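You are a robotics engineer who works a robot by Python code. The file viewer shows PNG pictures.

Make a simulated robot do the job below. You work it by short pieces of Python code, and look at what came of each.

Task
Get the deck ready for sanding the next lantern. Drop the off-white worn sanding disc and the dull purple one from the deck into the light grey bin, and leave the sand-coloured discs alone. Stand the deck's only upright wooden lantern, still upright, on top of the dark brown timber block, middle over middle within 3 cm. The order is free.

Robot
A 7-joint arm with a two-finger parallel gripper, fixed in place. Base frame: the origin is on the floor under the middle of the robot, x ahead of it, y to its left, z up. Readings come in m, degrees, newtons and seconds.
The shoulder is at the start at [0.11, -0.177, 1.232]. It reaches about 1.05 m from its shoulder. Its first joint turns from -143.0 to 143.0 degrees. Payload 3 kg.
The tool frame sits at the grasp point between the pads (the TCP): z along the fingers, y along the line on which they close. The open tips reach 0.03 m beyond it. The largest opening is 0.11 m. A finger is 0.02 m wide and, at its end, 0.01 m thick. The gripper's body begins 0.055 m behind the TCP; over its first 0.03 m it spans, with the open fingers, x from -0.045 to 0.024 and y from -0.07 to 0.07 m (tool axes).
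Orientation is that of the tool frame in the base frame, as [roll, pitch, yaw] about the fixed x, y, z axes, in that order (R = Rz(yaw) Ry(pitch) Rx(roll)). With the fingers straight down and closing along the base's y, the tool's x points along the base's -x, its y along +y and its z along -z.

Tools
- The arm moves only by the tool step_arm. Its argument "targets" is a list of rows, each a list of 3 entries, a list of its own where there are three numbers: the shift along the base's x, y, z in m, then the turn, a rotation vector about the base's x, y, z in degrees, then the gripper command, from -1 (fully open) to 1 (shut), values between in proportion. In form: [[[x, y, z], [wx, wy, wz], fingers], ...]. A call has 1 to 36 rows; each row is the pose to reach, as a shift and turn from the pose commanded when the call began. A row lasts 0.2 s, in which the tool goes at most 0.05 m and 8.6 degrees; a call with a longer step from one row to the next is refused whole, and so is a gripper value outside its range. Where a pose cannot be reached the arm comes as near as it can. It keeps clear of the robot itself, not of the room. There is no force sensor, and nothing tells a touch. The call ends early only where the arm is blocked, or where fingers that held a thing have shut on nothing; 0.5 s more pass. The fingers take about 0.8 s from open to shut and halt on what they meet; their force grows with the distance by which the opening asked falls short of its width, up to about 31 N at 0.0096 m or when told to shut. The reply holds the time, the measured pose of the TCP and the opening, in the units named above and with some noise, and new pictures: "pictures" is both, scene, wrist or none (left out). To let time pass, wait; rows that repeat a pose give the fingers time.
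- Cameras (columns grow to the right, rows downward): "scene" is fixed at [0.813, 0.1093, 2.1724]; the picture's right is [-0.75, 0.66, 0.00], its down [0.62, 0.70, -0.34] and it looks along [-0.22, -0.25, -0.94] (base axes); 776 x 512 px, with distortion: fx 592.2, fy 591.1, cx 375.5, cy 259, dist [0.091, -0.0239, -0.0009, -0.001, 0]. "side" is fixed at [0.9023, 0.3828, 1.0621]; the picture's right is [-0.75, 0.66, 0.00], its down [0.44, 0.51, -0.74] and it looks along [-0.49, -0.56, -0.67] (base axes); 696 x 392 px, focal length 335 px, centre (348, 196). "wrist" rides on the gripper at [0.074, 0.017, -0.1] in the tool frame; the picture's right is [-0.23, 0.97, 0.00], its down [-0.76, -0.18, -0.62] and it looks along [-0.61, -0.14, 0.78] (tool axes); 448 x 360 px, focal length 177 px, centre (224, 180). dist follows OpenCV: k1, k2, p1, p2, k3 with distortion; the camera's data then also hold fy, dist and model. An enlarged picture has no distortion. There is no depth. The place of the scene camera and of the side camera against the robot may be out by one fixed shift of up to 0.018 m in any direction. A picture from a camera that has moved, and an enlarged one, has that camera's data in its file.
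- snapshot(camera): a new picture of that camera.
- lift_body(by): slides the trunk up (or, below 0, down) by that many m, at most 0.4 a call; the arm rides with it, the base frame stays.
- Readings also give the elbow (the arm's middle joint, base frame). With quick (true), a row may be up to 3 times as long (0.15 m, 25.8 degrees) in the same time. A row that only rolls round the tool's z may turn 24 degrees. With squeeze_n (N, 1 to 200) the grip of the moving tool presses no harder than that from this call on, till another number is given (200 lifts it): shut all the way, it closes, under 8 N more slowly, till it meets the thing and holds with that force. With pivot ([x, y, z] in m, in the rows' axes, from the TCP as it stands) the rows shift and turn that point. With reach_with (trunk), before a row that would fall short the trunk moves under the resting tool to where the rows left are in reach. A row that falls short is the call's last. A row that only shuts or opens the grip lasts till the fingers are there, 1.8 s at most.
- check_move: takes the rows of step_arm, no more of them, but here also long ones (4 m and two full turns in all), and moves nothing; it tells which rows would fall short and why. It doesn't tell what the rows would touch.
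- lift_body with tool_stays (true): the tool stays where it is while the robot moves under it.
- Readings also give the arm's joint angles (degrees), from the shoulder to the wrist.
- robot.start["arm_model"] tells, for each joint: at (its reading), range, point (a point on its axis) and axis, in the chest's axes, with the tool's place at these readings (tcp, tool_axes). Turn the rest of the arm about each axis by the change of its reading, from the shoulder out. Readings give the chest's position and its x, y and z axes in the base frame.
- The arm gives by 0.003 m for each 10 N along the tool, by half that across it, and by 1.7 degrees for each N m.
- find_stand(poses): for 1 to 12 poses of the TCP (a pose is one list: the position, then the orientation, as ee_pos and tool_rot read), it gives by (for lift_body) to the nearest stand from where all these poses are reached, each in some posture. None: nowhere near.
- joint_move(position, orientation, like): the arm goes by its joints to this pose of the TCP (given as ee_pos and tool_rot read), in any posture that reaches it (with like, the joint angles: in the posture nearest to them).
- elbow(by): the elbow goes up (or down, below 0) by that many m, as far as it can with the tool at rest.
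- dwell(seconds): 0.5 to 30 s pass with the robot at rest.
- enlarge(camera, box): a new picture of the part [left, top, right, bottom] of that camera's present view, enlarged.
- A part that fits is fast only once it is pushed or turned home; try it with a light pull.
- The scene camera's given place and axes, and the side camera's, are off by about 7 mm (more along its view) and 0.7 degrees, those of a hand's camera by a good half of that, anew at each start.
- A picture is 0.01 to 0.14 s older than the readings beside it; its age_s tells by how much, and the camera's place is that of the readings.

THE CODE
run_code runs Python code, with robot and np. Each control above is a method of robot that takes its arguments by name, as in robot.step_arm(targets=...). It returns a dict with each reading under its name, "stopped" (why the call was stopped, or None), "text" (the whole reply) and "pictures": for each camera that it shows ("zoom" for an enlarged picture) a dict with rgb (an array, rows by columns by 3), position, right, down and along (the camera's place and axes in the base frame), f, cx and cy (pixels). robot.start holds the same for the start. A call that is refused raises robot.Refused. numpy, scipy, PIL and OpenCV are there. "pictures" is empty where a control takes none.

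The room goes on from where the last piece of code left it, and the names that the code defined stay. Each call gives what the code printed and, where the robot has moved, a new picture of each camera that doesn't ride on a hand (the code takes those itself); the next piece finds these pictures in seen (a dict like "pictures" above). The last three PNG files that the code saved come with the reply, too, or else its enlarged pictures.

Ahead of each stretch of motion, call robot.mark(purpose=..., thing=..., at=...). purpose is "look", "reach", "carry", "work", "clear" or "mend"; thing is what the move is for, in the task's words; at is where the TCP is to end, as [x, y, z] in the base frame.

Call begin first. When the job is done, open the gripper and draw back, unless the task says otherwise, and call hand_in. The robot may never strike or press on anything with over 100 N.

Request:
begin()

```text
The code runs in /workdir/runs/start0.
t: 0.0
ee_pos: [0.2688, -0.4119, 0.6057]
tool_rot: [179.8, 0.1, 180.0]
width: 0.1098
joint angles: [64.2, -1.8, 27.2, 36.7, 63.9, -38.6, -15.0]
elbow: [0.0618, -0.3548, 0.8148]
trunk travel left (down, up): [-0.539, 0.351]
chest position: [-0.0001, -0.0029, 1.1469]
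chest axes: [[1.0, 0.0004, -0.0002], [-0.0004, 1.0, 0.002], [0.0002, -0.002, 1.0]]
at 0 s; pictures: scene, side
```

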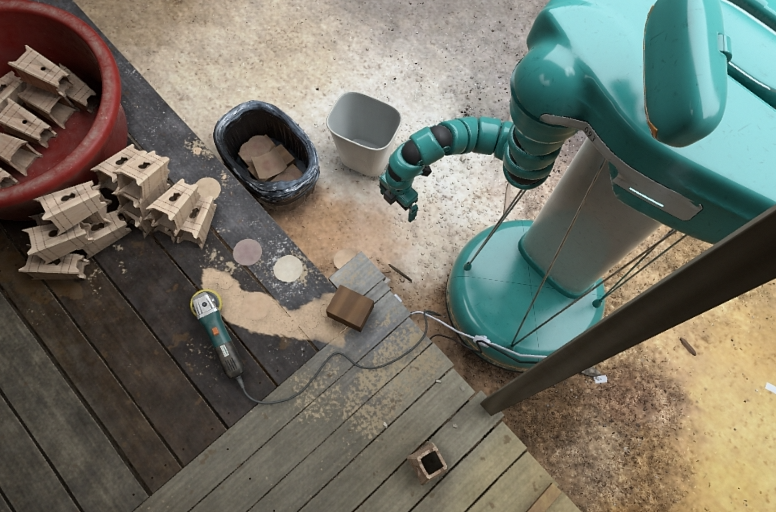

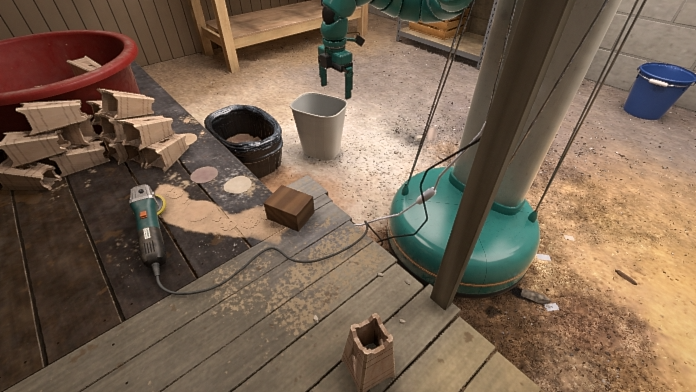

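```python
print({k:(v if k!='pictures' else None) for k,v in robot.start.items()})
for k,p in robot.start['pictures'].items(): print(k,{a:b for a,b in p.items() if a!='rgb'})
r=robot.enlarge(camera='scene',box=[180,160,400,350])
z1=r['pictures']['zoom']
r=robot.enlarge(camera='side',box=[140,130,340,250])
z2=r['pictures']['zoom']
r=robot.enlarge(camera='side',box=[310,300,430,392])
z3=r['pictures']['zoom']
for z in (z1,z2,z3): print({a:b for a,b in z.items() if a!='rgb'}, z['rgb'].shape)
```

```text
{'stopped': None, 'text': 't: 0.0\nee_pos: [0.2688, -0.4119, 0.6057]\ntool_rot: [179.8, 0.1, 180.0]\nwidth: 0.1098\njoint angles: [64.2, -1.8, 27.2, 36.7, 63.9, -38.6, -15.0]\nelbow: [0.0618, -0.3548, 0.8148]\ntrunk travel left (down, up): [-0.539, 0.351]\nchest position: [-0.0001, -0.0029, 1.1469]\nchest axes: [[1.0, 0.0004, -0.0002], [-0.0004, 1.0, 0.002], [0.0002, -0.002, 1.0]]', 't': 0.0, 'ee_pos': [0.2688, -0.4119, 0.6057], 'tool_rot': [179.8, 0.1, 180.0], 'width': 0.1098, 'joint angles': [64.2, -1.8, 27.2, 36.7, 63.9, -38.6, -15.0], 'elbow': [0.0618, -0.3548, 0.8148], 'trunk travel left (down, up)': [-0.539, 0.351], 'chest position': [-0.0001, -0.0029, 1.1469], 'chest axes': [[1.0, 0.0004, -0.0002], [-0.0004, 1.0, 0.002], [0.0002, -0.002, 1.0]], 'pictures': None, 'arm_model': {'at': [64.23, -1.8, 27.16, 36.74, 63.94, -38.61, -15.05], 'range': [[-141.0, 141.0], [-24.0, 37.0], [-36.0, 36.0], [-17.0, 37.0], [-164.0, 164.0], [-39.0, 39.0], [-172.0, 172.0]], 'point': [[0.1097, -0.1747, 0.0855], [0.1071, -0.1696, -0.1297], [0.0753, -0.1724, -0.2522], [0.0601, -0.3527, -0.333], [0.1167, -0.3679, -0.3046], [0.2686, -0.4089, -0.3441], [0.2687, -0.4091, -0.4041]], 'axis': [[0.0002, -0.002, -1.0], [-2.7016, -1.3044, 0.0021], [-0.8658, 1.7935, 0.1843], [-1.9684, -1.2828, 3.2373],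 [0.8692, -0.2334, 0.436], [-0.7806, -2.8967, 0.0057], [0.0, -0.002, -1.0]], 'slides': [False, False, False, False, False, False, False], 'tcp': [0.2687, -0.4093, -0.5391], 'tool_axes': [[-1.0, 0.0006, 0.0], [0.0006, 1.0, -0.002], [0.0, -0.002, -1.0]]}}
scene {'position': array([0.813 , 0.1093, 2.1724]), 'right': array([-0.7477,  0.664 ,  0.    ]), 'down': array([ 0.6249,  0.7037, -0.3381]), 'along': array([-0.2245, -0.2528, -0.9411]), 'f': 592.2, 'cx': 375.5, 'cy': 259.0, 'fy': 591.1, 'dist': array([ 0.091 , -0.0239, -0.0009, -0.001 ,  0.    ]), 'model': 'radial', 'age_s': 0.095}
wrist {'position': array([ 0.1955, -0.3946,  0.706 ]), 'right': array([0.2275, 0.9738, 0.0017]), 'down': array([ 0.7623, -0.1793,  0.6219]), 'along': array([ 0.606 , -0.1401, -0.7831]), 'f': 176.9, 'cx': 224.0, 'cy': 180.0, 'age_s': 0.125}
side {'position': array([0.9023, 0.3828, 1.0621]), 'right': array([-0.7542,  0.6567,  0.    ]), 'down': array([ 0.4408,  0.5063, -0.7412]), 'along': array([-0.4867, -0.559 , -0.6713]), 'f': 335.4, 'cx': 348.0, 'cy': 196.0, 'age_s': 0.102}
{'position': array([0.813 , 0.1093, 2.1724]), 'right': array([-0.7477,  0.664 ,  0.    ]), 'down': array([ 0.6249,  0.7037, -0.3381]), 'along': array([-0.2245, -0.2528, -0.9411]), 'f': 1599.4, 'cx': 616.1, 'cy': 267.1, 'age_s': 0.095} (513, 776, 3)
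{'position': array([0.9023, 0.3828, 1.0621]), 'right': array([-0.7542,  0.6567,  0.    ]), 'down': array([ 0.4408,  0.5063, -0.7412]), 'along': array([-0.4867, -0.559 , -0.6713]), 'f': 1095.6, 'cx': 700.8, 'cy': 215.6, 'age_s': 0.102} (392, 696, 3)
{'position': array([0.9023, 0.3828, 1.0621]), 'right': array([-0.7542,  0.6567,  0.    ]), 'down': array([ 0.4408,  0.5063, -0.7412]), 'along': array([-0.4867, -0.559 , -0.6713]), 'f': 1429.0, 'cx': 254.3, 'cy': -443.1, 'age_s': 0.102} (392, 696, 3)
at 0 s; pictures: 002_zoom.png, 003_zoom.png, 004_zoom.png
```

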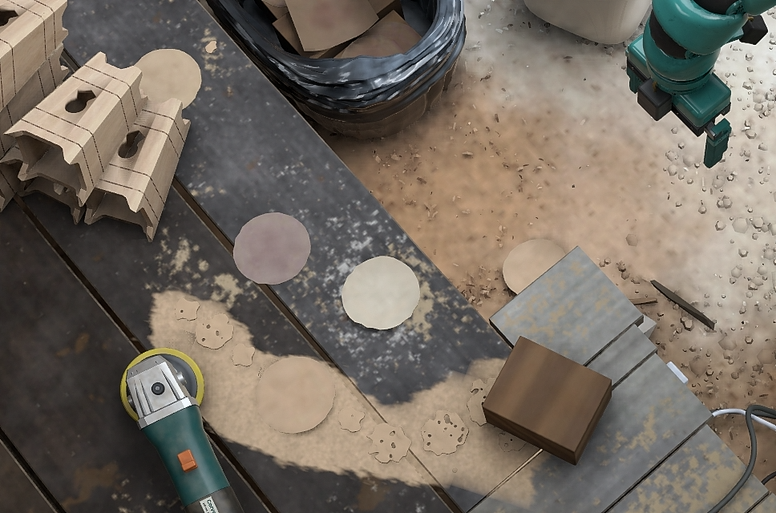

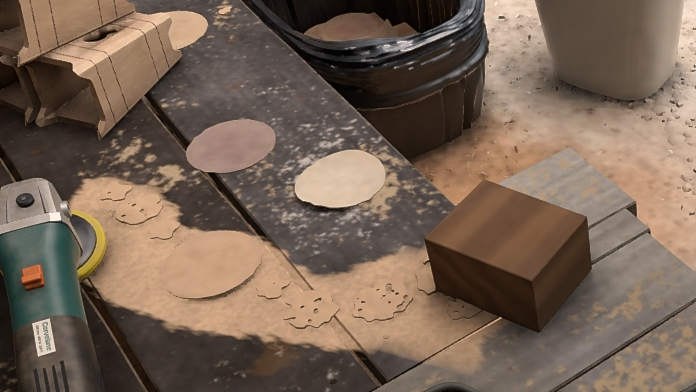

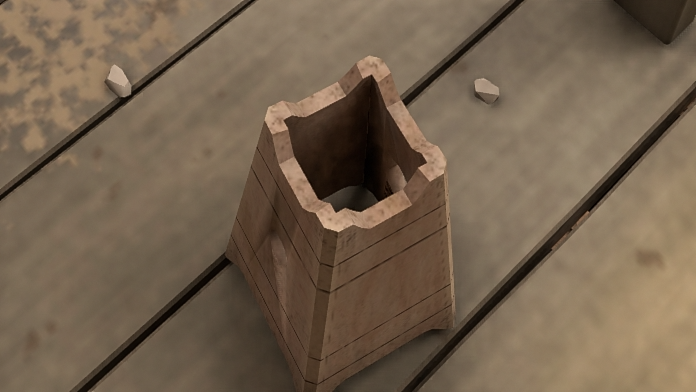

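```python
from PIL import Image
import cv2
def save(p,name,scale=1):
    im=Image.fromarray(p['rgb'] if isinstance(p,dict) else p)
    if scale!=1: im=im.resize((int(im.width*scale),int(im.height*scale)),Image.LANCZOS)
    im.save(name)
zs=robot.enlarge(camera='scene',box=[220,225,320,295])['pictures']['zoom']
zd=robot.enlarge(camera='side',box=[180,155,265,203])['pictures']['zoom']
save(zs,'a.png');save(zd,'b.png');save(robot.start['pictures']['wrist'],'c.png',2)
for z in (zs,zd): print({a:b for a,b in z.items() if a in('f','cx','cy')}, z['rgb'].shape)
```

```text
{'f': 4334.5, 'cx': 1156.0, 'cy': 249.1} (513, 776, 3)
{'f': 2739.0, 'cx': 1372.9, 'cy': 334.8} (392, 696, 3)
at 0 s; pictures: a.png, b.png, c.png
```

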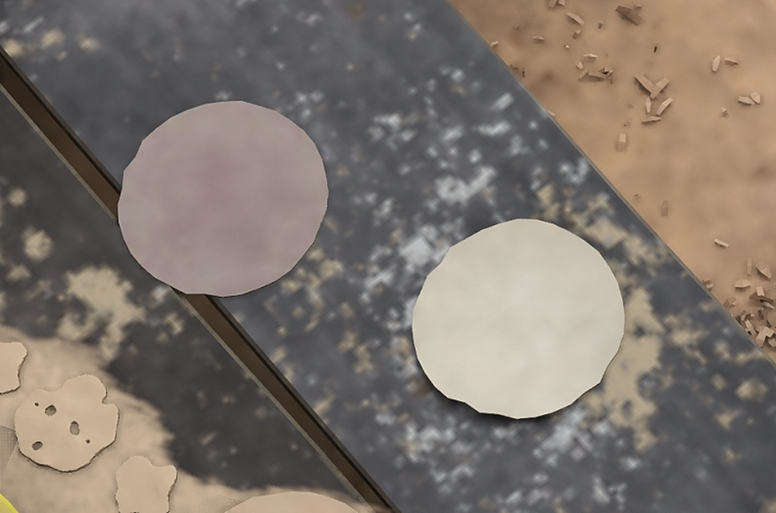

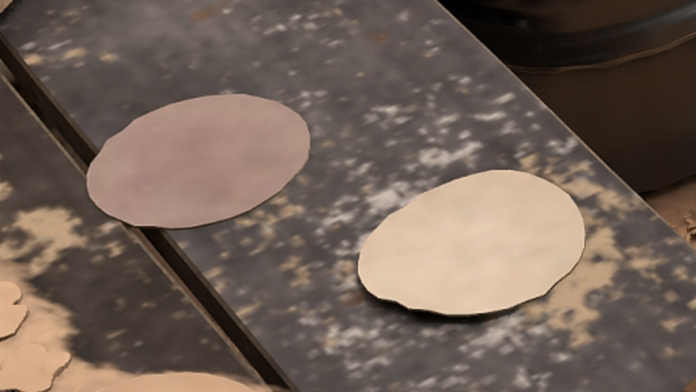

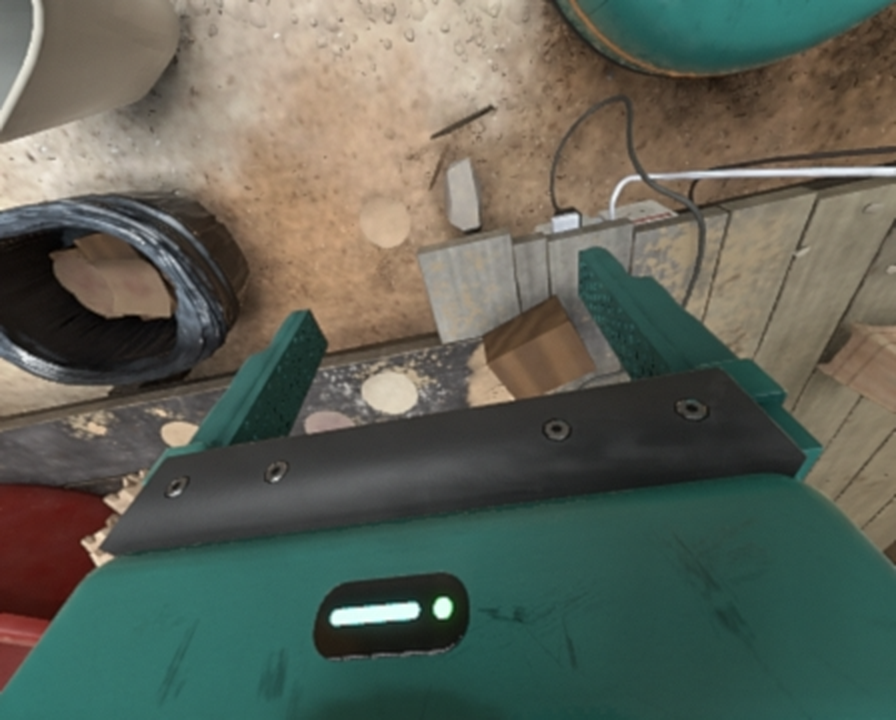

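```python
def ray(p,uv):
    u,v=uv
    if 'dist' in p and p.get('dist') is not None:
        K=np.array([[p['f'],0,p['cx']],[0,p.get('fy',p['f']),p['cy']],[0,0,1]])
        x,y=cv2.undistortPoints(np.array([[[u,v]]],float),K,np.array(p['dist'])).ravel()
    else:
        x=(u-p['cx'])/p['f'];y=(v-p['cy'])/p['f']
    d=x*np.array(p['right'])+y*np.array(p['down'])+np.array(p['along'])
    return np.array(p['position']),d/np.linalg.norm(d)
def tri(*obs):
    A=np.zeros((3,3));b=np.zeros(3);rs=[ray(*o) for o in obs]
    for o,d in rs:
        M=np.eye(3)-np.outer(d,d);A+=M;b+=M@o
    X=np.linalg.solve(A,b)
    return X,[round(float(np.linalg.norm(np.cross(X-o,d))),4) for o,d in rs]
def onz(p,uv,z):
    o,d=ray(p,uv);return o+d*(z-o[2])/d[2]
def proj(p,X):
    v=np.array(X)-p['position'];x=v@p['right']/(v@p['along']);y=v@p['down']/(v@p['along'])
    if p.get('dist') is not None:
        k1,k2,p1,p2,k3=p['dist'];r2=x*x+y*y;s=1+k1*r2+k2*r2*r2
        x,y=x*s+2*p1*x*y+p2*(r2+2*x*x),y*s+p1*(r2+2*y*y)+2*p2*x*y
    return np.array([p['cx']+p['f']*x,p['cy']+p.get('fy',p['f'])*y])
np.set_printoptions(precision=4,suppress=True)
W0=robot.start['pictures']['wrist'];S0=robot.start['pictures']['scene'];D0=robot.start['pictures']['side']
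print('purple',tri((zs,(223,198)),(zd,(199,161))))
print('white',tri((zs,(519,318)),(zd,(472,242))), tri((zs,(519,318)),(zd,(472,242)),(W0,(195,196))))
for n,a,b in [('b1',(520,336),(484,179)),('b2',(612,379),(587,218)),('b3',(577,452),(534,281)),('b4',(482,405),(425,238)),('deckcorner',(577,246),(568,146)),('b3bot',(574,464),(538,331))]:
    print(n,tri((z1,a),(z2,b)))
zl=robot.enlarge(camera='scene',box=[390,425,470,500])['pictures']['zoom']
zb=robot.enlarge(camera='scene',box=[310,80,420,190])['pictures']['zoom']
zb2=robot.enlarge(camera='side',box=[270,80,370,170])['pictures']['zoom']
```

```text
purple (array([ 0.6672, -0.7034,  0.2856]), [0.0031, 0.0031])
white (array([ 0.6021, -0.5643,  0.2902]), [0.0029, 0.0029]) (array([ 0.5934, -0.5855,  0.2613]), [0.0122, 0.0088, 0.0071])
b1 (array([ 0.5206, -0.388 ,  0.357 ]), [0.0026, 0.0026])
b2 (array([ 0.4746, -0.277 ,  0.3536]), [0.0014, 0.0014])
b3 (array([ 0.5633, -0.2376,  0.3569]), [0.0017, 0.0017])
b4 (array([ 0.6082, -0.3539,  0.3547]), [0.0027, 0.0027])
deckcorner (array([ 0.3797, -0.4494,  0.2886]), [0.0022, 0.0022])
b3bot (array([ 0.5654, -0.2418,  0.2875]), [0.0026, 0.0026])
at 0 s; pictures: 007_zoom.png, 008_zoom.png, 009_zoom.png
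```

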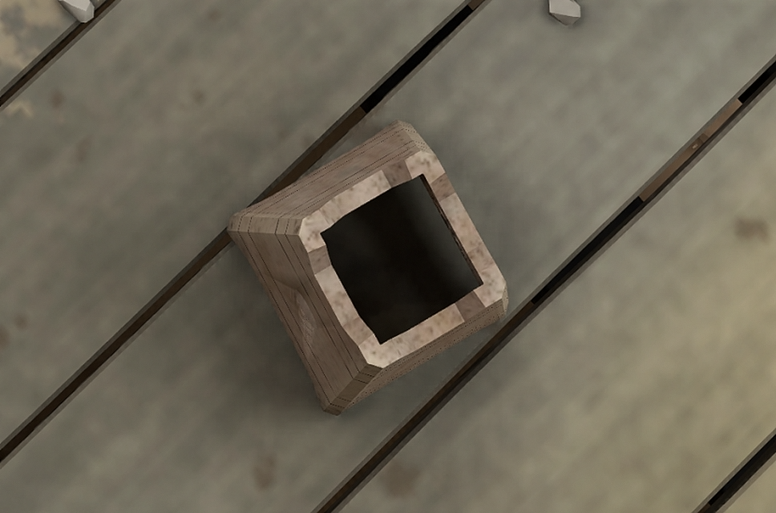

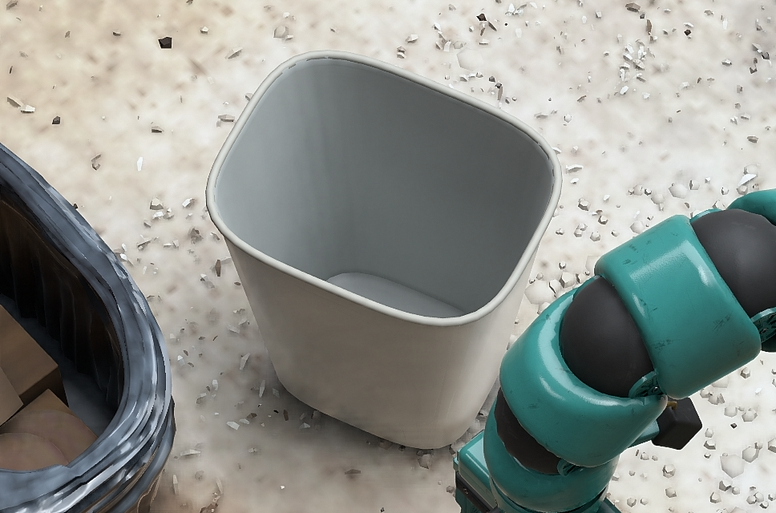

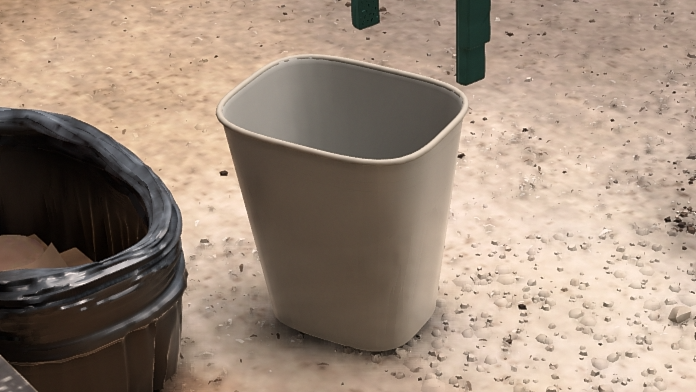

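```python
zg1=robot.enlarge(camera='scene',box=[365,160,445,230])['pictures']['zoom']
zg2=robot.enlarge(camera='side',box=[300,30,380,105])['pictures']['zoom']
zw=robot.enlarge(camera='wrist',box=[140,90,320,230])['pictures']['zoom']
for z in (zg1,zg2,zw): print({a:b for a,b in z.items() if a in('f','cx','cy')}, z['rgb'].shape)
from scipy.spatial.transform import Rotation as Rot
def Rm(rpy): return Rot.from_euler('xyz',rpy,degrees=True).as_matrix()
P0=np.array(robot.start['ee_pos']);R0=Rm(robot.start['tool_rot'])
for sy in(-1,1):
  for sx in (-1,1):
    for yy in (0.055,0.065):
      X=P0+R0@[sx*.01,sy*yy,.03];print(X,proj(zg1,X),proj(zg2,X),proj(zw,X))
```

```text
{'f': 4344.5, 'cx': 171.7, 'cy': 725.6} (513, 776, 3)
{'f': 1753.0, 'cx': 389.8, 'cy': 867.6} (392, 696, 3)
{'f': 440.2, 'cx': 209.1, 'cy': 229.8} (360, 448, 3)
[ 0.2789 -0.4668  0.5755] [213.1088 236.0043] [250.6299 321.3638] [ 69.6791 217.206 ]
[ 0.2789 -0.4768  0.5755] [196.7595 219.478 ] [240.9678 316.174 ] [ 44.79   222.0634]
[ 0.2589 -0.4668  0.5755] [249.6481 206.6557] [275.5683 312.3221] [ 45.202  171.6004]
[ 0.2589 -0.4768  0.5755] [233.2877 190.2139] [265.8655 307.2229] [ 18.5643 177.2721]
[ 0.2789 -0.3568  0.5759] [396.1272 421.0031] [363.7751 382.1369] [375.3634 157.5482]
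[ 0.2789 -0.3468  0.5759] [413.0594 438.1186] [374.7287 388.0204] [406.423  151.4865]
[ 0.2589 -0.3568  0.5759] [432.7819 390.7012] [389.1275 372.0019] [375.4199 101.2906]
[ 0.2589 -0.3468  0.5759] [449.7241 407.7277] [400.1149 377.7763] [409.2921  94.0785]
at 0 s; pictures: 010_zoom.png, 011_zoom.png, 012_zoom.png
```

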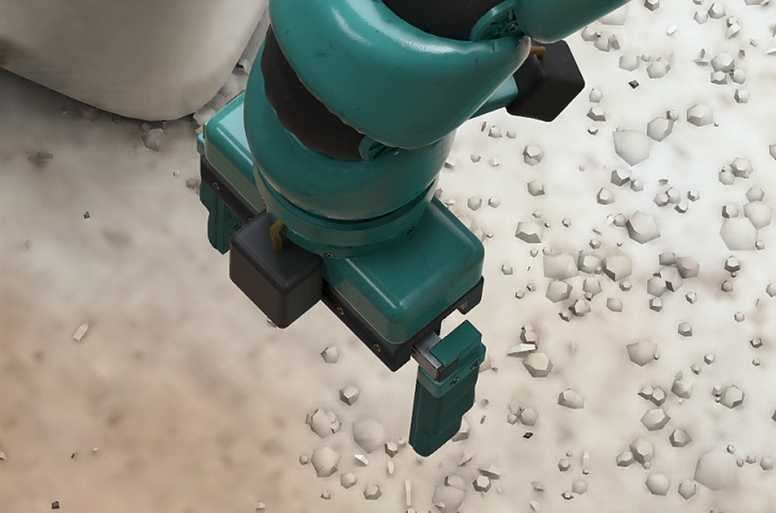

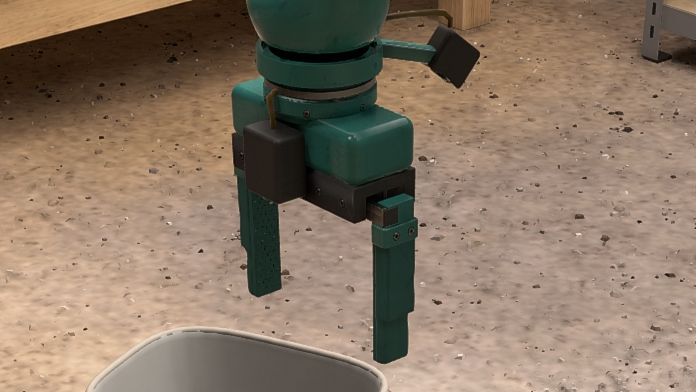

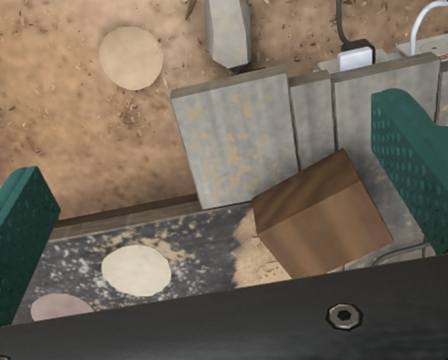

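```python
zw2=robot.enlarge(camera='wrist',box=[200,110,310,205])['pictures']['zoom']
zs2=robot.enlarge(camera='scene',box=[310,240,420,340])['pictures']['zoom']
zd2=robot.enlarge(camera='side',box=[255,168,365,238])['pictures']['zoom']
save(zw2,'a.png',2);save(zs2,'b.png',1.5);save(zd2,'c.png',1.5)
```

```text
at 0 s; pictures: a.png, b.png, c.png
```

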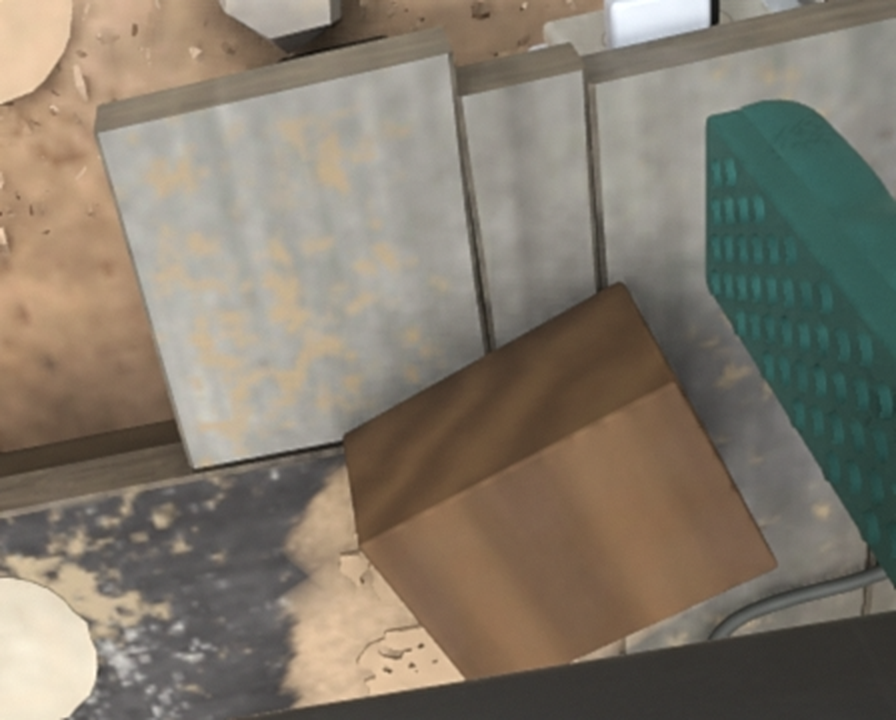

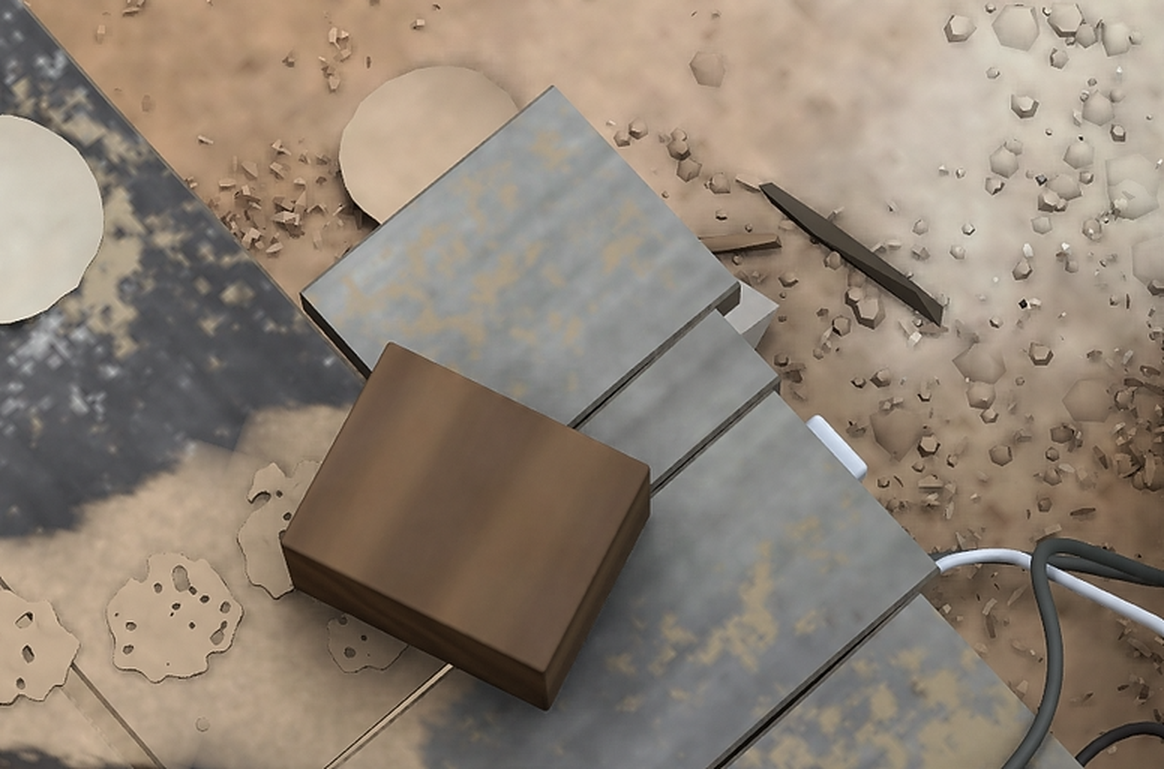

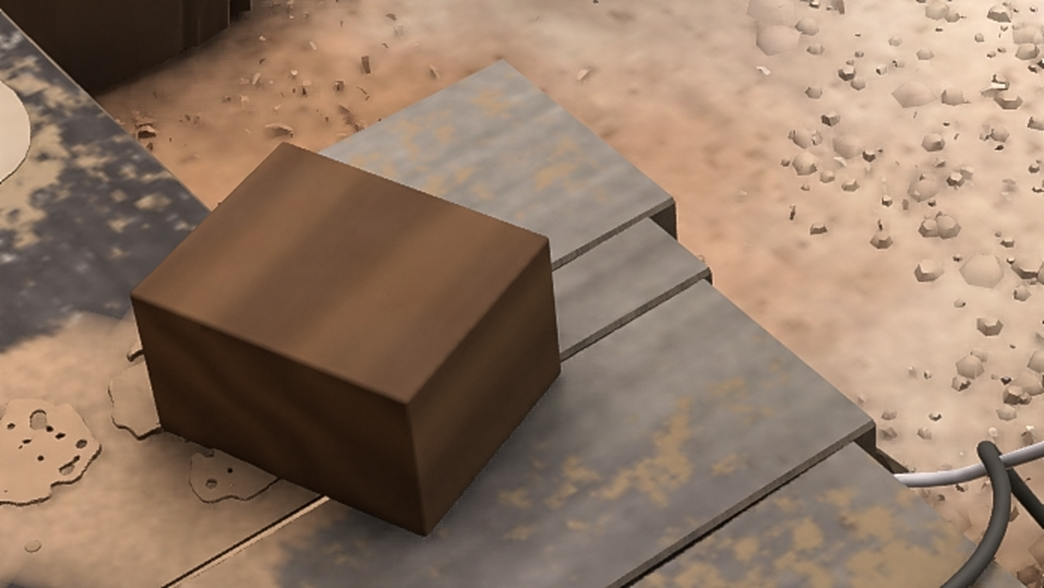

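```python
from scipy.optimize import least_squares
def sc(uv,s): return ((uv[0]+.5)/s-.5,(uv[1]+.5)/s-.5)
# obs: name -> list of (camkey, pic, uv)
OB={
'dc':[('s',zs2,sc((553,86),1.5)),('d',zd2,sc((503,59),1.5)),('w',zw2,sc((100,132),2))],
'dc2':[('s',zs2,sc((738,282),1.5)),('d',zd2,sc((671,197),1.5)),('w',zw2,sc((448,54),2))],
'dc3':[('s',zs2,sc((777,375),1.5)),('d',zd2,sc((708,267),1.5)),('w',zw2,sc((581,70),2))],
'dc4':[('s',zs2,sc((937,566),1.5)),('d',zd2,sc((872,420),1.5))],
'dc0':[('s',zs2,sc((302,294),1.5)),('w',zw2,sc((195,467),2))],
'b1':[('s',zs2,sc((390,342),1.5)),('d',zd2,sc((285,142),1.5)),('w',zw2,sc((361,546),2))],
'b2':[('s',zs2,sc((649,466),1.5)),('d',zd2,sc((548,238),1.5)),('w',zw2,sc((675,380),2))],
'b3':[('s',zs2,sc((546,672),1.5)),('d',zd2,sc((408,404),1.5)),('w',zw2,sc((777,566),2))],
'b4':[('s',zs2,sc((281,541),1.5)),('d',zd2,sc((131,296),1.5))],
'b3b':[('s',zs2,sc((547,711),1.5)),('d',zd2,sc((426,537),1.5))],
'b2b':[('d',zd2,sc((561,372),1.5)),('w',zw2,sc((622,282),2)),('s',zs2,sc((650,510),1.5))],
'purple':[('s',zs,(223,198)),('d',zd,(199,161))],
'white':[('s',zs,(519,318)),('d',zd,(472,242)),('w',zw,(136.5,270))],
'l1':[('s',zl,(320,234)),('d',z3,(285,119))],
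'l2':[('s',zl,(423,174)),('d',z3,(370,75))],
'l3':[('s',zl,(484,284)),('d',z3,(427,160))],
'l4':[('s',zl,(380,344)),('d',z3,(336,211))],
'stone':[('s',zl,(564,10)),('d',z3,(486,90))],
}
KN=[]
def kn(sx,yy,lst):
    X=P0+R0@[sx*.01,yy,.03]
    for l in lst: KN.append((X,)+l)
kn(-1,.065,[('d',zg2,(383,363)),('s',zg1,(425,457))])
kn(-1,.055,[('d',zg2,(373,359)),('s',zg1,(409,442)),('w',zw2,sc((707,290),2))])
kn(1,.065,[('d',zg2,(407,355)),('s',zg1,(460,429))])
kn(1,.055,[('w',zw2,sc((707,115),2))])
kn(-1,-.055,[('d',zg2,(257,297)),('s',zg1,(223,254)),('w',zw,(61,211))])
kn(1,-.055,[('d',zg2,(281,289)),('w',zw,(37,166))])
kn(-1,-.065,[('d',zg2,(248,292)),('s',zg1,(208,240))])
for p in (W0,zw,zw2): p['Rt']=R0
def corr(p,key,C):
    q=dict(p);t,w=C[key]
    if key=='w': t=p['Rt']@t;w=p['Rt']@w
    R=Rot.from_rotvec(w).as_matrix()
    q['position']=np.array(p['position'])+t
    for a in('right','down','along'): q[a]=R@np.array(p[a])
    return q
def BA(extra=None,verbose=True):
    names=list(OB)
    X0=np.concatenate([tri(*[(p,uv) for k,p,uv in OB[n]])[0] for n in names])
    def unp(x):
        C={'s':(x[0:3]+x[18:21],x[3:6]),'d':(x[6:9]+x[18:21],x[9:12]),'w':(x[12:15],x[15:18])}
        return C,dict(zip(names,x[21:].reshape(-1,3)))
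    sig={'s':0.3/592,'d':0.3/335,'w':0.4/177}
    def res(x):
        C,X=unp(x);r=[]
        for n in names:
            for k,p,uv in OB[n]: r+=list((proj(corr(p,k,C),X[n])-uv)/p['f']/sig[k])
        for Xk,k,p,uv in KN: r+=list((proj(corr(p,k,C),Xk)-uv)/p['f']/sig[k]/(4 if k=='w' else 2))
        r+=list(x[0:3]/.006)+list(x[6:9]/.006)+list(x[12:15]/.003)+list(x[18:21]/.008)
        r+=list(x[3:6]/.009)+list(x[9:12]/.009)+list(x[15:18]/.005)
        zz=[X[n][2] for n in('b1','b2','b3','b4')];r+=list((np.array(zz)-np.mean(zz))/.001)
        zz=[X[n][2] for n in('dc','dc2','dc3','dc4','dc0','b3b','b2b')];r+=list((np.array(zz)-np.mean(zz))/.002)
        if extra: r+=list(extra(C,X))
        return np.array(r)
    s=least_squares(res,np.concatenate([np.zeros(21),X0]),loss='soft_l1',x_scale=0.01)
    C,X=unp(s.x)
    if verbose:
        print(s.cost,len(s.fun),np.abs(s.fun).max())
        for k in C: print(k,C[k][0],np.degrees(C[k][1]))
        cov=np.linalg.inv(s.jac.T@s.jac);sd=np.sqrt(np.diag(cov))[21:].reshape(-1,3)
        for n,e in zip(names,sd): print(n,X[n],e)
    return C,X
C,X=BA()
```

```text
6.72968814975698 150 0.8477682106593794
s [ 0.001  -0.0042 -0.0032] [-0.2237  0.1067 -0.0802]
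d [ 0.0044 -0.0064 -0.0048] [ 0.4372 -0.3177 -0.1283]
w [-0.0025  0.0011 -0.0005] [-0.0858  0.0136 -0.2138]
dc [ 0.3681 -0.4724  0.249 ] [0.0015 0.0017 0.0028]
dc2 [ 0.3685 -0.349   0.2486] [0.0015 0.0015 0.0026]
dc3 [ 0.3843 -0.3051  0.2484] [0.0015 0.0015 0.0026]
dc4 [ 0.3908 -0.1943  0.2484] [0.0019 0.0019 0.003 ]
dc0 [ 0.5167 -0.473   0.249 ] [0.0019 0.0019 0.0029]
b1 [ 0.5138 -0.4092  0.3228] [0.0017 0.0016 0.0022]
b2 [ 0.4678 -0.2952  0.3224] [0.0016 0.0015 0.0022]
b3 [ 0.559  -0.2581  0.3223] [0.0019 0.0018 0.0023]
b4 [ 0.6048 -0.3733  0.3223] [0.002  0.002  0.0023]
b3b [ 0.5594 -0.2589  0.2492] [0.0021 0.002  0.003 ]
b2b [ 0.468  -0.2954  0.2498] [0.0018 0.0017 0.0027]
purple [ 0.664  -0.7311  0.2503] [0.0028 0.0035 0.0043]
white [ 0.5972 -0.5898  0.2537] [0.0022 0.0025 0.0033]
l1 [0.6923 0.1532 0.4185] [0.0033 0.0033 0.0054]
l2 [0.6464 0.1634 0.4167] [0.0033 0.0032 0.0052]
l3 [0.657  0.2102 0.4196] [0.0034 0.0034 0.0057]
l4 [0.7032 0.1991 0.4181] [0.0035 0.0035 0.0059]
stone [0.535  0.1606 0.2527] [0.0032 0.0032 0.0054]
at 0 s; pictures: none, as the robot has not moved
```

```python
cs=lambda p:corr(p,'s',C); cd=lambda p:corr(p,'d',C)
def outline(p,seed,thr=28):
    im=cv2.GaussianBlur(p['rgb'],(0,0),1.0)
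    lab=cv2.cvtColor(im,cv2.COLOR_RGB2LAB).astype(float)
    u,v=seed;ref=np.median(lab[v-25:v+25,u-25:u+25].reshape(-1,3),0)
    d=np.sqrt(((lab-ref)**2*np.array([.5,6,3])).sum(2))
    m=(d<thr).astype(np.uint8)
    m=cv2.morphologyEx(m,cv2.MORPH_OPEN,cv2.getStructuringElement(cv2.MORPH_ELLIPSE,(31,31)))
    n,l=cv2.connectedComponents(m);m=(l==l[v,u]).astype(np.uint8)
    c=max(cv2.findContours(m,cv2.RETR_EXTERNAL,cv2.CHAIN_APPROX_NONE)[0],key=len)[:,0,:]
    return c
def circ(P):
    A=np.c_[2*P[:,:2],np.ones(len(P))];b=(P[:,:2]**2).sum(1);s=np.linalg.lstsq(A,b,rcond=None)[0]
    return s[:2],np.sqrt(s[2]+s[0]**2+s[1]**2)
def ortho(p,x0,x1,y0,y1,z,res=0.0004):
    xs=np.arange(x0,x1,res);ys=np.arange(y0,y1,res)
    XX,YY=np.meshgrid(xs,ys,indexing='ij')
    v=np.stack([XX,YY,np.full_like(XX,z)],-1)-p['position']
    a=v@p['along'];mx=p['cx']+p['f']*(v@p['right'])/a;my=p['cy']+p['f']*(v@p['down'])/a
    return cv2.remap(p['rgb'],mx.astype(np.float32),my.astype(np.float32),cv2.INTER_CUBIC)
o1=ortho(cs(zs),.5,.74,-.8,-.52,.25);o2=ortho(cd(zd),.5,.74,-.8,-.52,.25)
save(np.hstack([o1,o2]),'a.png')
# lantern
for n,a,b in [('t1',(301,222),(267,108)),('base1',(229,222),(226,252))]:
    print(n,tri((cs(zl),a),(cd(z3),b)))
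for uv in [(229,222),(404,121),(333,413),(505,316)]: print(onz(cs(zl),uv,.25))
for uv in [(226,255),(454,326)]: print(onz(cd(z3),uv,.25))
for uv in [(301,227),(428,151),(502,293),(374,366)]: print(onz(cs(zl),uv,.419))
print('bin',tri((cs(zb),(384,187)),(cd(zb2),(342,108))))
for z in (.28,.3,.32):
    print(z,[onz(cs(zb),uv,z) for uv in [(306,53),(555,160),(460,323),(208,215)]])
    print(z,[onz(cd(zb2),uv,z) for uv in [(296,55),(465,94),(395,163),(217,116)]])
print('post',onz(cd(D0),(444,310),.25),onz(cd(D0),(431,297),.25),onz(cd(D0),(453,302),.25),onz(cs(S0),(490,415),.25),onz(cs(S0),(481,403),.25))
```

```text
t1 (array([0.6955, 0.1445, 0.42  ]), [0.0001, 0.0001])
base1 (array([0.7077, 0.127 , 0.2424]), [0.0006, 0.0006])
[0.7076 0.1272 0.25  ]
[0.6208 0.1476 0.25  ]
[0.7273 0.215  0.25  ]
[0.6441 0.236  0.25  ]
[0.711  0.1303 0.25  ]
[0.644  0.2367 0.25  ]
[0.6967 0.1459 0.419 ]
[0.6386 0.1587 0.419 ]
[0.6539 0.2175 0.419 ]
[0.7109 0.2034 0.419 ]
bin (array([ 0.0258, -0.8468,  0.2762]), [0.0002, 0.0002])
0.28 [array([-0.0087, -0.9804,  0.28  ]), array([-0.0901, -0.7735,  0.28  ]), array([ 0.064, -0.714,  0.28 ]), array([ 0.147 , -0.9175,  0.28  ])]
0.28 [array([-0.0084, -0.9802,  0.28  ]), array([-0.0945, -0.776 ,  0.28  ]), array([ 0.062 , -0.7082,  0.28  ]), array([ 0.1454, -0.9168,  0.28  ])]
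0.3 [array([ 0.    , -0.9689,  0.3   ]), array([-0.0805, -0.7642,  0.3   ]), array([ 0.0719, -0.7053,  0.3   ]), array([ 0.1541, -0.9067,  0.3   ])]
0.3 [array([ 0.0151, -0.9453,  0.3   ]), array([-0.0687, -0.7463,  0.3   ]), array([ 0.0837, -0.6803,  0.3   ]), array([ 0.165 , -0.8836,  0.3   ])]
0.32 [array([ 0.0087, -0.9574,  0.32  ]), array([-0.0709, -0.7549,  0.32  ]), array([ 0.0799, -0.6966,  0.32  ]), array([ 0.1611, -0.8958,  0.32  ])]
0.32 [array([ 0.0387, -0.9104,  0.32  ]), array([-0.043 , -0.7167,  0.32  ]), array([ 0.1055, -0.6524,  0.32  ]), array([ 0.1846, -0.8503,  0.32  ])]
post [0.4298 0.2105 0.25  ] [0.4254 0.1645 0.25  ] [0.3933 0.2121 0.25  ] [0.4297 0.2078 0.25  ] [0.4247 0.1638 0.25  ]
at 0 s; pictures: a.png
```

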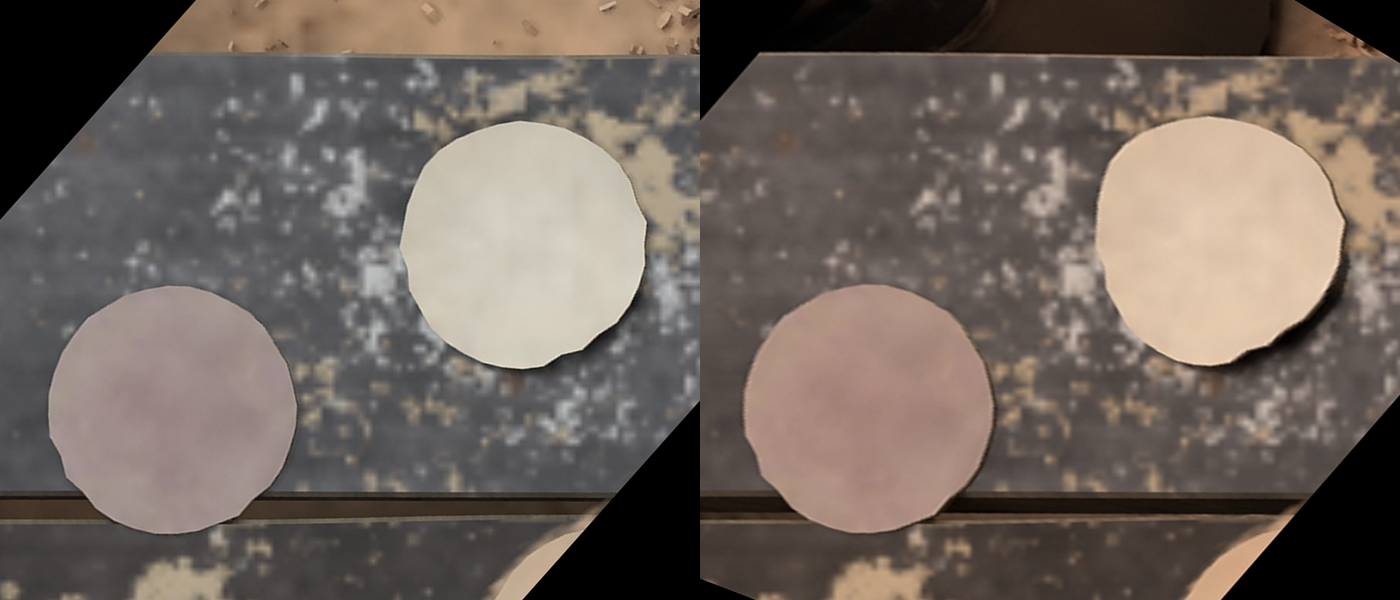

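```python
from scipy.ndimage import map_coordinates,gaussian_filter1d
def radial(p,c,z,r0=.040,r1=.060,n=72):
    # outline by strongest colour step from disc colour, along rays in the plane z
    lab=cv2.cvtColor(p['rgb'],cv2.COLOR_RGB2LAB).astype(float);out=[]
    rs=np.arange(r0,r1,.0001)
    for a in np.arange(n)*2*np.pi/n:
        uv=np.array([proj(p,[c[0]+r*np.cos(a),c[1]+r*np.sin(a),z]) for r in rs])
        v=np.stack([map_coordinates(lab[...,k],[uv[:,1],uv[:,0]],order=1) for k in range(3)],1)
        d=np.sqrt((((v-v[:15].mean(0))**2)*[1,4,2]).sum(1))
        i=np.argmax(d>28);out.append(rs[i])
    return np.array(out)
for nm,c in(('white',(.598,-.5905)),('purple',(.664,-.731))):
    a=radial(cs(zs),c,.25,n=24);b=radial(cd(zd),c,.25,n=24)
    u=np.array(c)-cd(zd)['position'][:2];ud=u/(cd(zd)['position'][2]-.25)
    u=np.array(c)-cs(zs)['position'][:2];us=u/(cs(zs)['position'][2]-.25)
    print(nm)
    for i in range(24):
        an=i*15;e=np.array([np.cos(np.radians(an)),np.sin(np.radians(an))]);k=(ud-us)@e
        print(an,round(a[i]*1e3,1),round(b[i]*1e3,1),round((b[i]-a[i])/k*1e3,1) if abs(k)>.3 else None)
poses={'white':[.598,-.59,.28,180,0,135],'purple':[.664,-.731,.279,180,0,135],'bin':[.026,-.847,.36,180,0,110],'lan':[.675,.1815,.39,180,0,167],'lanup':[.675,.1815,.5,180,0,167],'blk':[.536,-.334,.463,180,0,-158.5],'blkup':[.536,-.334,.6,180,0,-158.5]}
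for k,v in poses.items(): print(k,robot.find_stand(poses=[v])['text'])
print(robot.find_stand(poses=list(poses.values()))['text'])
```

```text
white
0 49.2 47.0 None
15 46.9 42.8 8.6
30 47.4 41.8 8.6
45 46.9 42.5 5.6
60 48.2 43.7 5.2
75 48.4 45.1 3.8
90 47.9 46.4 1.8
105 48.7 48.2 0.7
120 49.4 48.6 1.4
135 49.7 49.5 0.5
150 49.3 49.2 None
165 49.3 49.9 None
180 49.6 50.7 None
195 49.4 52.5 6.5
210 50.0 54.3 6.6
225 50.8 56.5 7.3
240 49.9 55.1 6.1
255 49.0 52.3 3.8
270 49.7 51.6 2.3
285 48.0 49.1 1.5
300 48.6 49.5 1.5
315 49.8 51.5 4.3
330 49.3 49.8 None
345 49.3 49.0 None
purple
0 49.3 48.9 None
15 48.8 47.8 2.2
30 49.2 48.3 1.4
45 48.0 46.6 1.7
60 49.1 47.6 1.6
75 49.0 47.3 1.8
90 49.4 48.0 1.5
105 48.9 47.7 1.4
120 48.6 47.5 1.6
135 49.4 49.1 0.6
150 49.3 49.2 None
165 49.6 49.7 None
180 49.8 50.4 None
195 49.5 50.3 1.7
210 49.4 50.4 1.5
225 50.1 51.7 2.0
240 49.7 51.4 1.8
255 49.7 51.5 1.9
270 49.8 51.5 1.8
285 49.6 50.9 1.5
300 49.9 51.6 2.4
315 48.8 49.9 2.2
330 49.8 50.4 None
345 49.5 49.5 None
white by: -0.5
purple by: None
bin by: -0.5
lan by: -0.5
lanup by: -0.4
blk by: -0.1
blkup by: 0.0
by: None
at 0 s; pictures: scene, side
```

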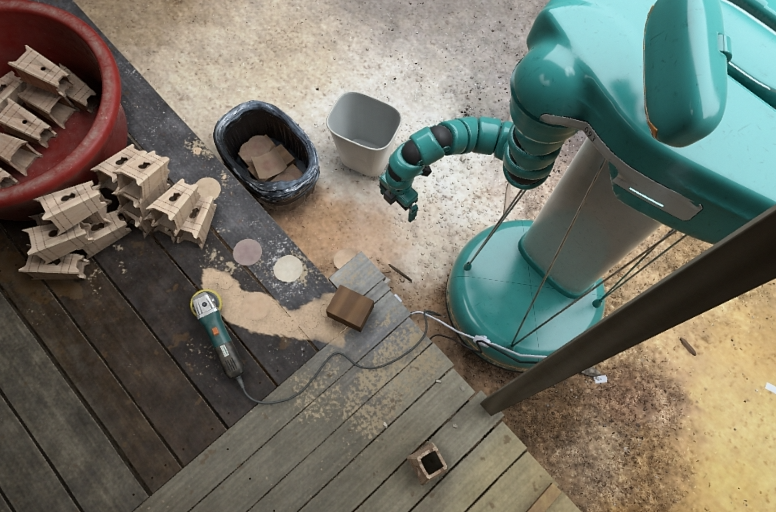

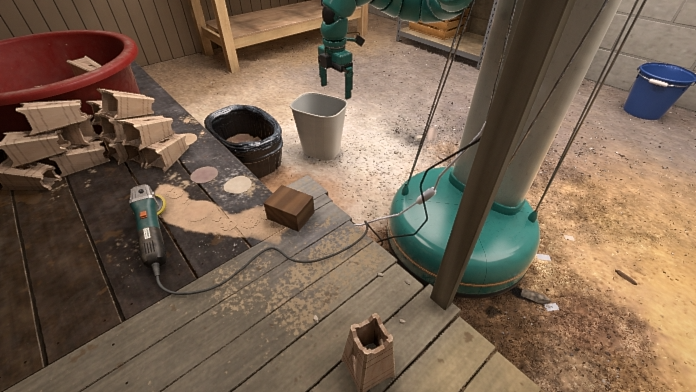

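```python
def Rtool(yaw,tilt=0):
    # yaw: base heading of tool -x ("forward"); tilt: fingers lean forward
    return Rot.from_euler('z',yaw,degrees=True).as_matrix()@Rot.from_euler('y',-tilt,degrees=True).as_matrix()@np.diag([-1,1,-1.])
def rpy(R): return list(Rot.from_matrix(R).as_euler('xyz',degrees=True))
def fs(p,R): return robot.find_stand(poses=[[float(a) for a in list(p)+rpy(R)]])['text']
for t in (0,3,6,9,12,15,20,25,30,40):
    R=Rtool(-45,t);tip=np.array([.664,-.731,.25]);p=tip-R@[0.01*(t>0),0,.03]
    print(t,p,fs(p,R))
for r in (.66,.68,.70,.72,.74,.76):
    p=np.array([.11+r*.7071,-.177-r*.7071,.28]);print(r,p,fs(p,Rtool(-45,0)))
print(robot.check_move(targets=[[[.33,-.178,-.2],[0,0,-45],-1]])['text'])
```

```text
0 [ 0.664 -0.731  0.28 ] by: None
3 [ 0.67   -0.737   0.2805] by: None
6 [ 0.6688 -0.7358  0.2809] by: None
9 [ 0.6677 -0.7347  0.2812] by: None
12 [ 0.6665 -0.7335  0.2814] by: None
15 [ 0.6653 -0.7323  0.2816] by: None
20 [ 0.6634 -0.7304  0.2816] by: None
25 [ 0.6614 -0.7284  0.2814] by: -0.5
30 [ 0.6595 -0.7265  0.281 ] by: -0.5
40 [ 0.6558 -0.7228  0.2794] by: -0.5
0.66 [ 0.5767 -0.6437  0.28  ] by: -0.5
0.68 [ 0.5908 -0.6578  0.28  ] by: -0.5
0.7 [ 0.605 -0.672  0.28 ] by: None
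0.72 [ 0.6191 -0.6861  0.28  ] by: None
0.74 [ 0.6333 -0.7003  0.28  ] by: None
0.76 [ 0.6474 -0.7144  0.28  ] by: None
would fall short: row 1 (row 1: the arm can't take that pose from this posture; short by 0.094 m and 10.0 degrees; the last pose is in reach with the trunk moved by -0.2 m; with reach_with the robot looks for a place from which the rows are in reach)
at 0 s; pictures: scene, side
```

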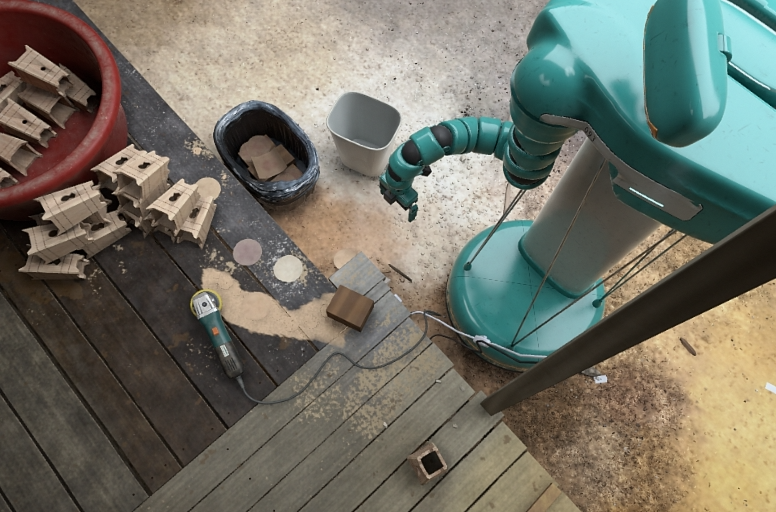

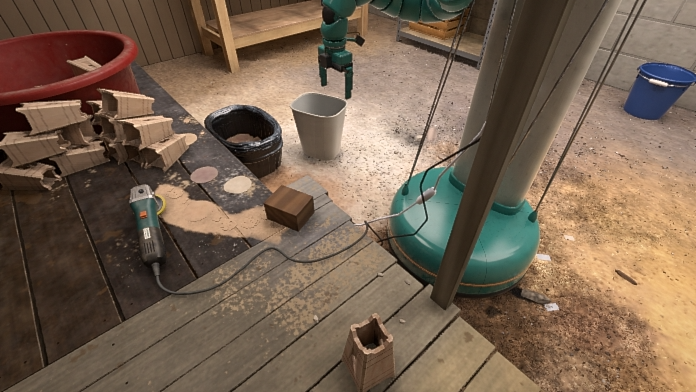

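```python
AM=robot.start['arm_model'];q0=np.array(AM['at']);AX=np.array(AM['axis']);PT=np.array(AM['point']);RG=np.array(AM['range'])
CH0=np.array(robot.start['chest position'])
def FK(q,chest):
    R=np.eye(3);t=np.zeros(3);pts=[]
    for i in range(7):
        pts.append(R@PT[i]+t+chest)
        Ri=Rot.from_rotvec(AX[i]*np.radians(q[i]-q0[i])).as_matrix()
        t=t+R@(PT[i]-Ri@PT[i]);R=R@Ri
    return R@np.array(AM['tcp'])+t+chest,R@np.array(AM['tool_axes']).T,np.array(pts)
def IK(p,R,chest,qs,w=1e-5):
    def f(q):
        a,b,_=FK(q,chest);return np.r_[a-p,0.2*Rot.from_matrix(b@R.T).as_rotvec(),w*(q-qs)*np.linalg.norm(AX,axis=1)]
    s=least_squares(f,np.clip(qs,RG[:,0]+.01,RG[:,1]-.01),bounds=(RG[:,0],RG[:,1]))
    return s.x,np.linalg.norm(s.fun[:6])
np.set_printoptions(precision=3,suppress=True,linewidth=160)
q=q0.copy()
for s in np.linspace(0,1,8):
    p=P0*(1-s)+s*np.array([.59,-.58,.606]);q,e=IK(p,Rtool(-50*s),CH0,q);print(q,round(e,4),FK(q,CH0)[2][3])
for dz in np.linspace(-.2,-.535,8):
    ch=CH0+[0,0,dz];q,e=IK(np.array([.59,-.58,.406]),Rtool(-50),ch,q);print(dz,q,round(e,4),FK(q,ch)[2][3])
for z in (.35,.28):
    q,e=IK(np.array([.598,-.59,z]),Rtool(-50),ch,q);print(z,q,round(e,4),FK(q,ch)[2][2:5].ravel())
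for t in (30,25,20,15,10):
    R=Rtool(-45,t);p=np.array([.664,-.731,.25])-R@[0.01,0,.03]
    q,e=IK(p,R,ch,q);print(t,q,round(e,4),FK(q,ch)[2][2:5].ravel())
print(robot.check_move(targets=[[[.32,-.168,0],[0,0,-50],-1]])['text'])
```

```text
[ 63.937  -1.884  27.191  36.625  63.699 -38.481 -15.262] 0.0 [ 0.06  -0.355  0.813]
[ 52.284  -0.43   25.659  32.981  58.53  -37.892 -10.398] 0.0 [ 0.109 -0.371  0.82 ]
[ 41.597   1.544  23.828  28.561  51.948 -36.836  -8.378] 0.0 [ 0.163 -0.377  0.832]
[ 31.474   4.83   20.433  22.304  40.835 -34.658 -10.557] 0.0 [ 0.229 -0.373  0.856]
[ 33.482  10.111   7.266  15.55   12.304 -30.068 -11.65 ] 0.0169 [ 0.288 -0.366  0.899]
[ 31.754  10.453   7.253  15.574  11.543 -28.375  -2.738] 0.0517 [ 0.295 -0.361  0.903]
[ 30.286  10.72    7.253  15.596  10.827 -26.697   5.947] 0.0879 [ 0.301 -0.357  0.907]
[ 29.036  10.94    7.247  15.616  10.119 -25.105  14.462] 0.1253 [ 0.306 -0.354  0.91 ]
-0.2 [ 29.037  10.939   7.246  15.616  10.118 -25.106  14.462] 0.1253 [ 0.306 -0.354  0.71 ]
-0.2478571428571429 [ 29.271  12.475   7.328  15.607  10.041 -27.     13.88 ] 0.1122 [ 0.312 -0.358  0.684]
-0.2957142857142857 [ 29.4    14.055   7.411  15.602   9.834 -28.887  13.404] 0.1024 [ 0.317 -0.362  0.659]
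-0.3435714285714286 [ 29.426  15.66    7.492  15.6     9.504 -30.706  13.006] 0.0957 [ 0.32  -0.364  0.634]
-0.39142857142857146 [ 29.364  17.274   7.559  15.602   9.039 -32.413  12.665] 0.092 [ 0.322 -0.366  0.61 ]
-0.43928571428571433 [ 29.216  18.883   7.61   15.609   8.442 -33.971  12.359] 0.0914 [ 0.323 -0.365  0.586]
-0.48714285714285716 [ 28.983  20.477   7.644  15.619   7.719 -35.356  12.069] 0.0936 [ 0.322 -0.364  0.562]
-0.535 [ 28.669  22.046   7.657  15.631   6.868 -36.553  11.784] 0.0986 [ 0.32  -0.361  0.537]
0.35 [ 29.252  20.121   7.625  15.62    7.772 -34.485  11.916] 0.1021 [ 0.183 -0.253  0.422  0.322 -0.365  0.509  0.365 -0.398  0.545]
0.28 [ 29.532  17.81    7.561  15.609   8.715 -32.398  12.356] 0.1007 [ 0.176 -0.25   0.409  0.322 -0.366  0.475  0.368 -0.402  0.504]
30 [ 33.967  16.059   7.313  15.679   6.488 -20.55    4.339] 0.1492 [ 0.164 -0.251  0.4    0.306 -0.38   0.449  0.351 -0.42   0.473]
25 [ 34.004  16.281   7.329  15.672   6.692 -21.521   4.081] 0.16 [ 0.165 -0.251  0.401  0.306 -0.381  0.452  0.351 -0.421  0.477]
20 [ 34.023  16.477   7.354  15.668   6.881 -22.45    3.861] 0.1712 [ 0.165 -0.252  0.402  0.306 -0.381  0.455  0.351 -0.421  0.48 ]
15 [ 34.041  16.653   7.373  15.663   7.034 -23.337   3.671] 0.1828 [ 0.166 -0.252  0.403  0.306 -0.381  0.457  0.351 -0.421  0.483]
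10 [ 34.054  16.809   7.391  15.658   7.168 -24.187   3.505] 0.1948 [ 0.167 -0.253  0.404  0.306 -0.382  0.46   0.351 -0.421  0.486]
every row is in reach
at 0 s; pictures: scene, side
```

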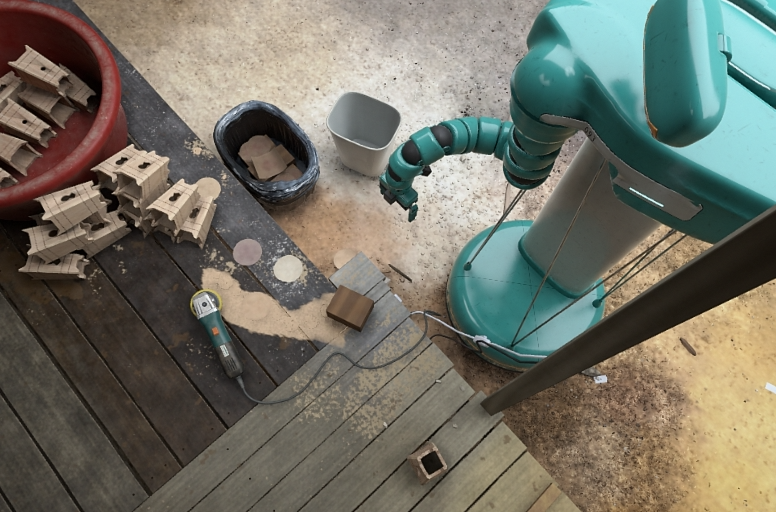

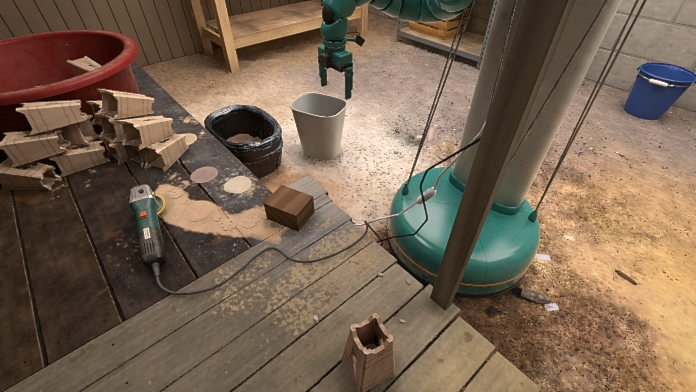

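```python
zc1=robot.enlarge(camera='scene',box=[395,280,585,420])['pictures']['zoom']
zc2=robot.enlarge(camera='side',box=[335,100,535,260])['pictures']['zoom']
save(zc1,'a.png',1.5);save(zc2,'b.png',2)
print(tri((cs(S0),(482,341)),(cd(D0),(428,194))))
```

```text
(array([0.346, 0.039, 0.489]), [0.0021, 0.0021])
at 0 s; pictures: a.png, b.png
```

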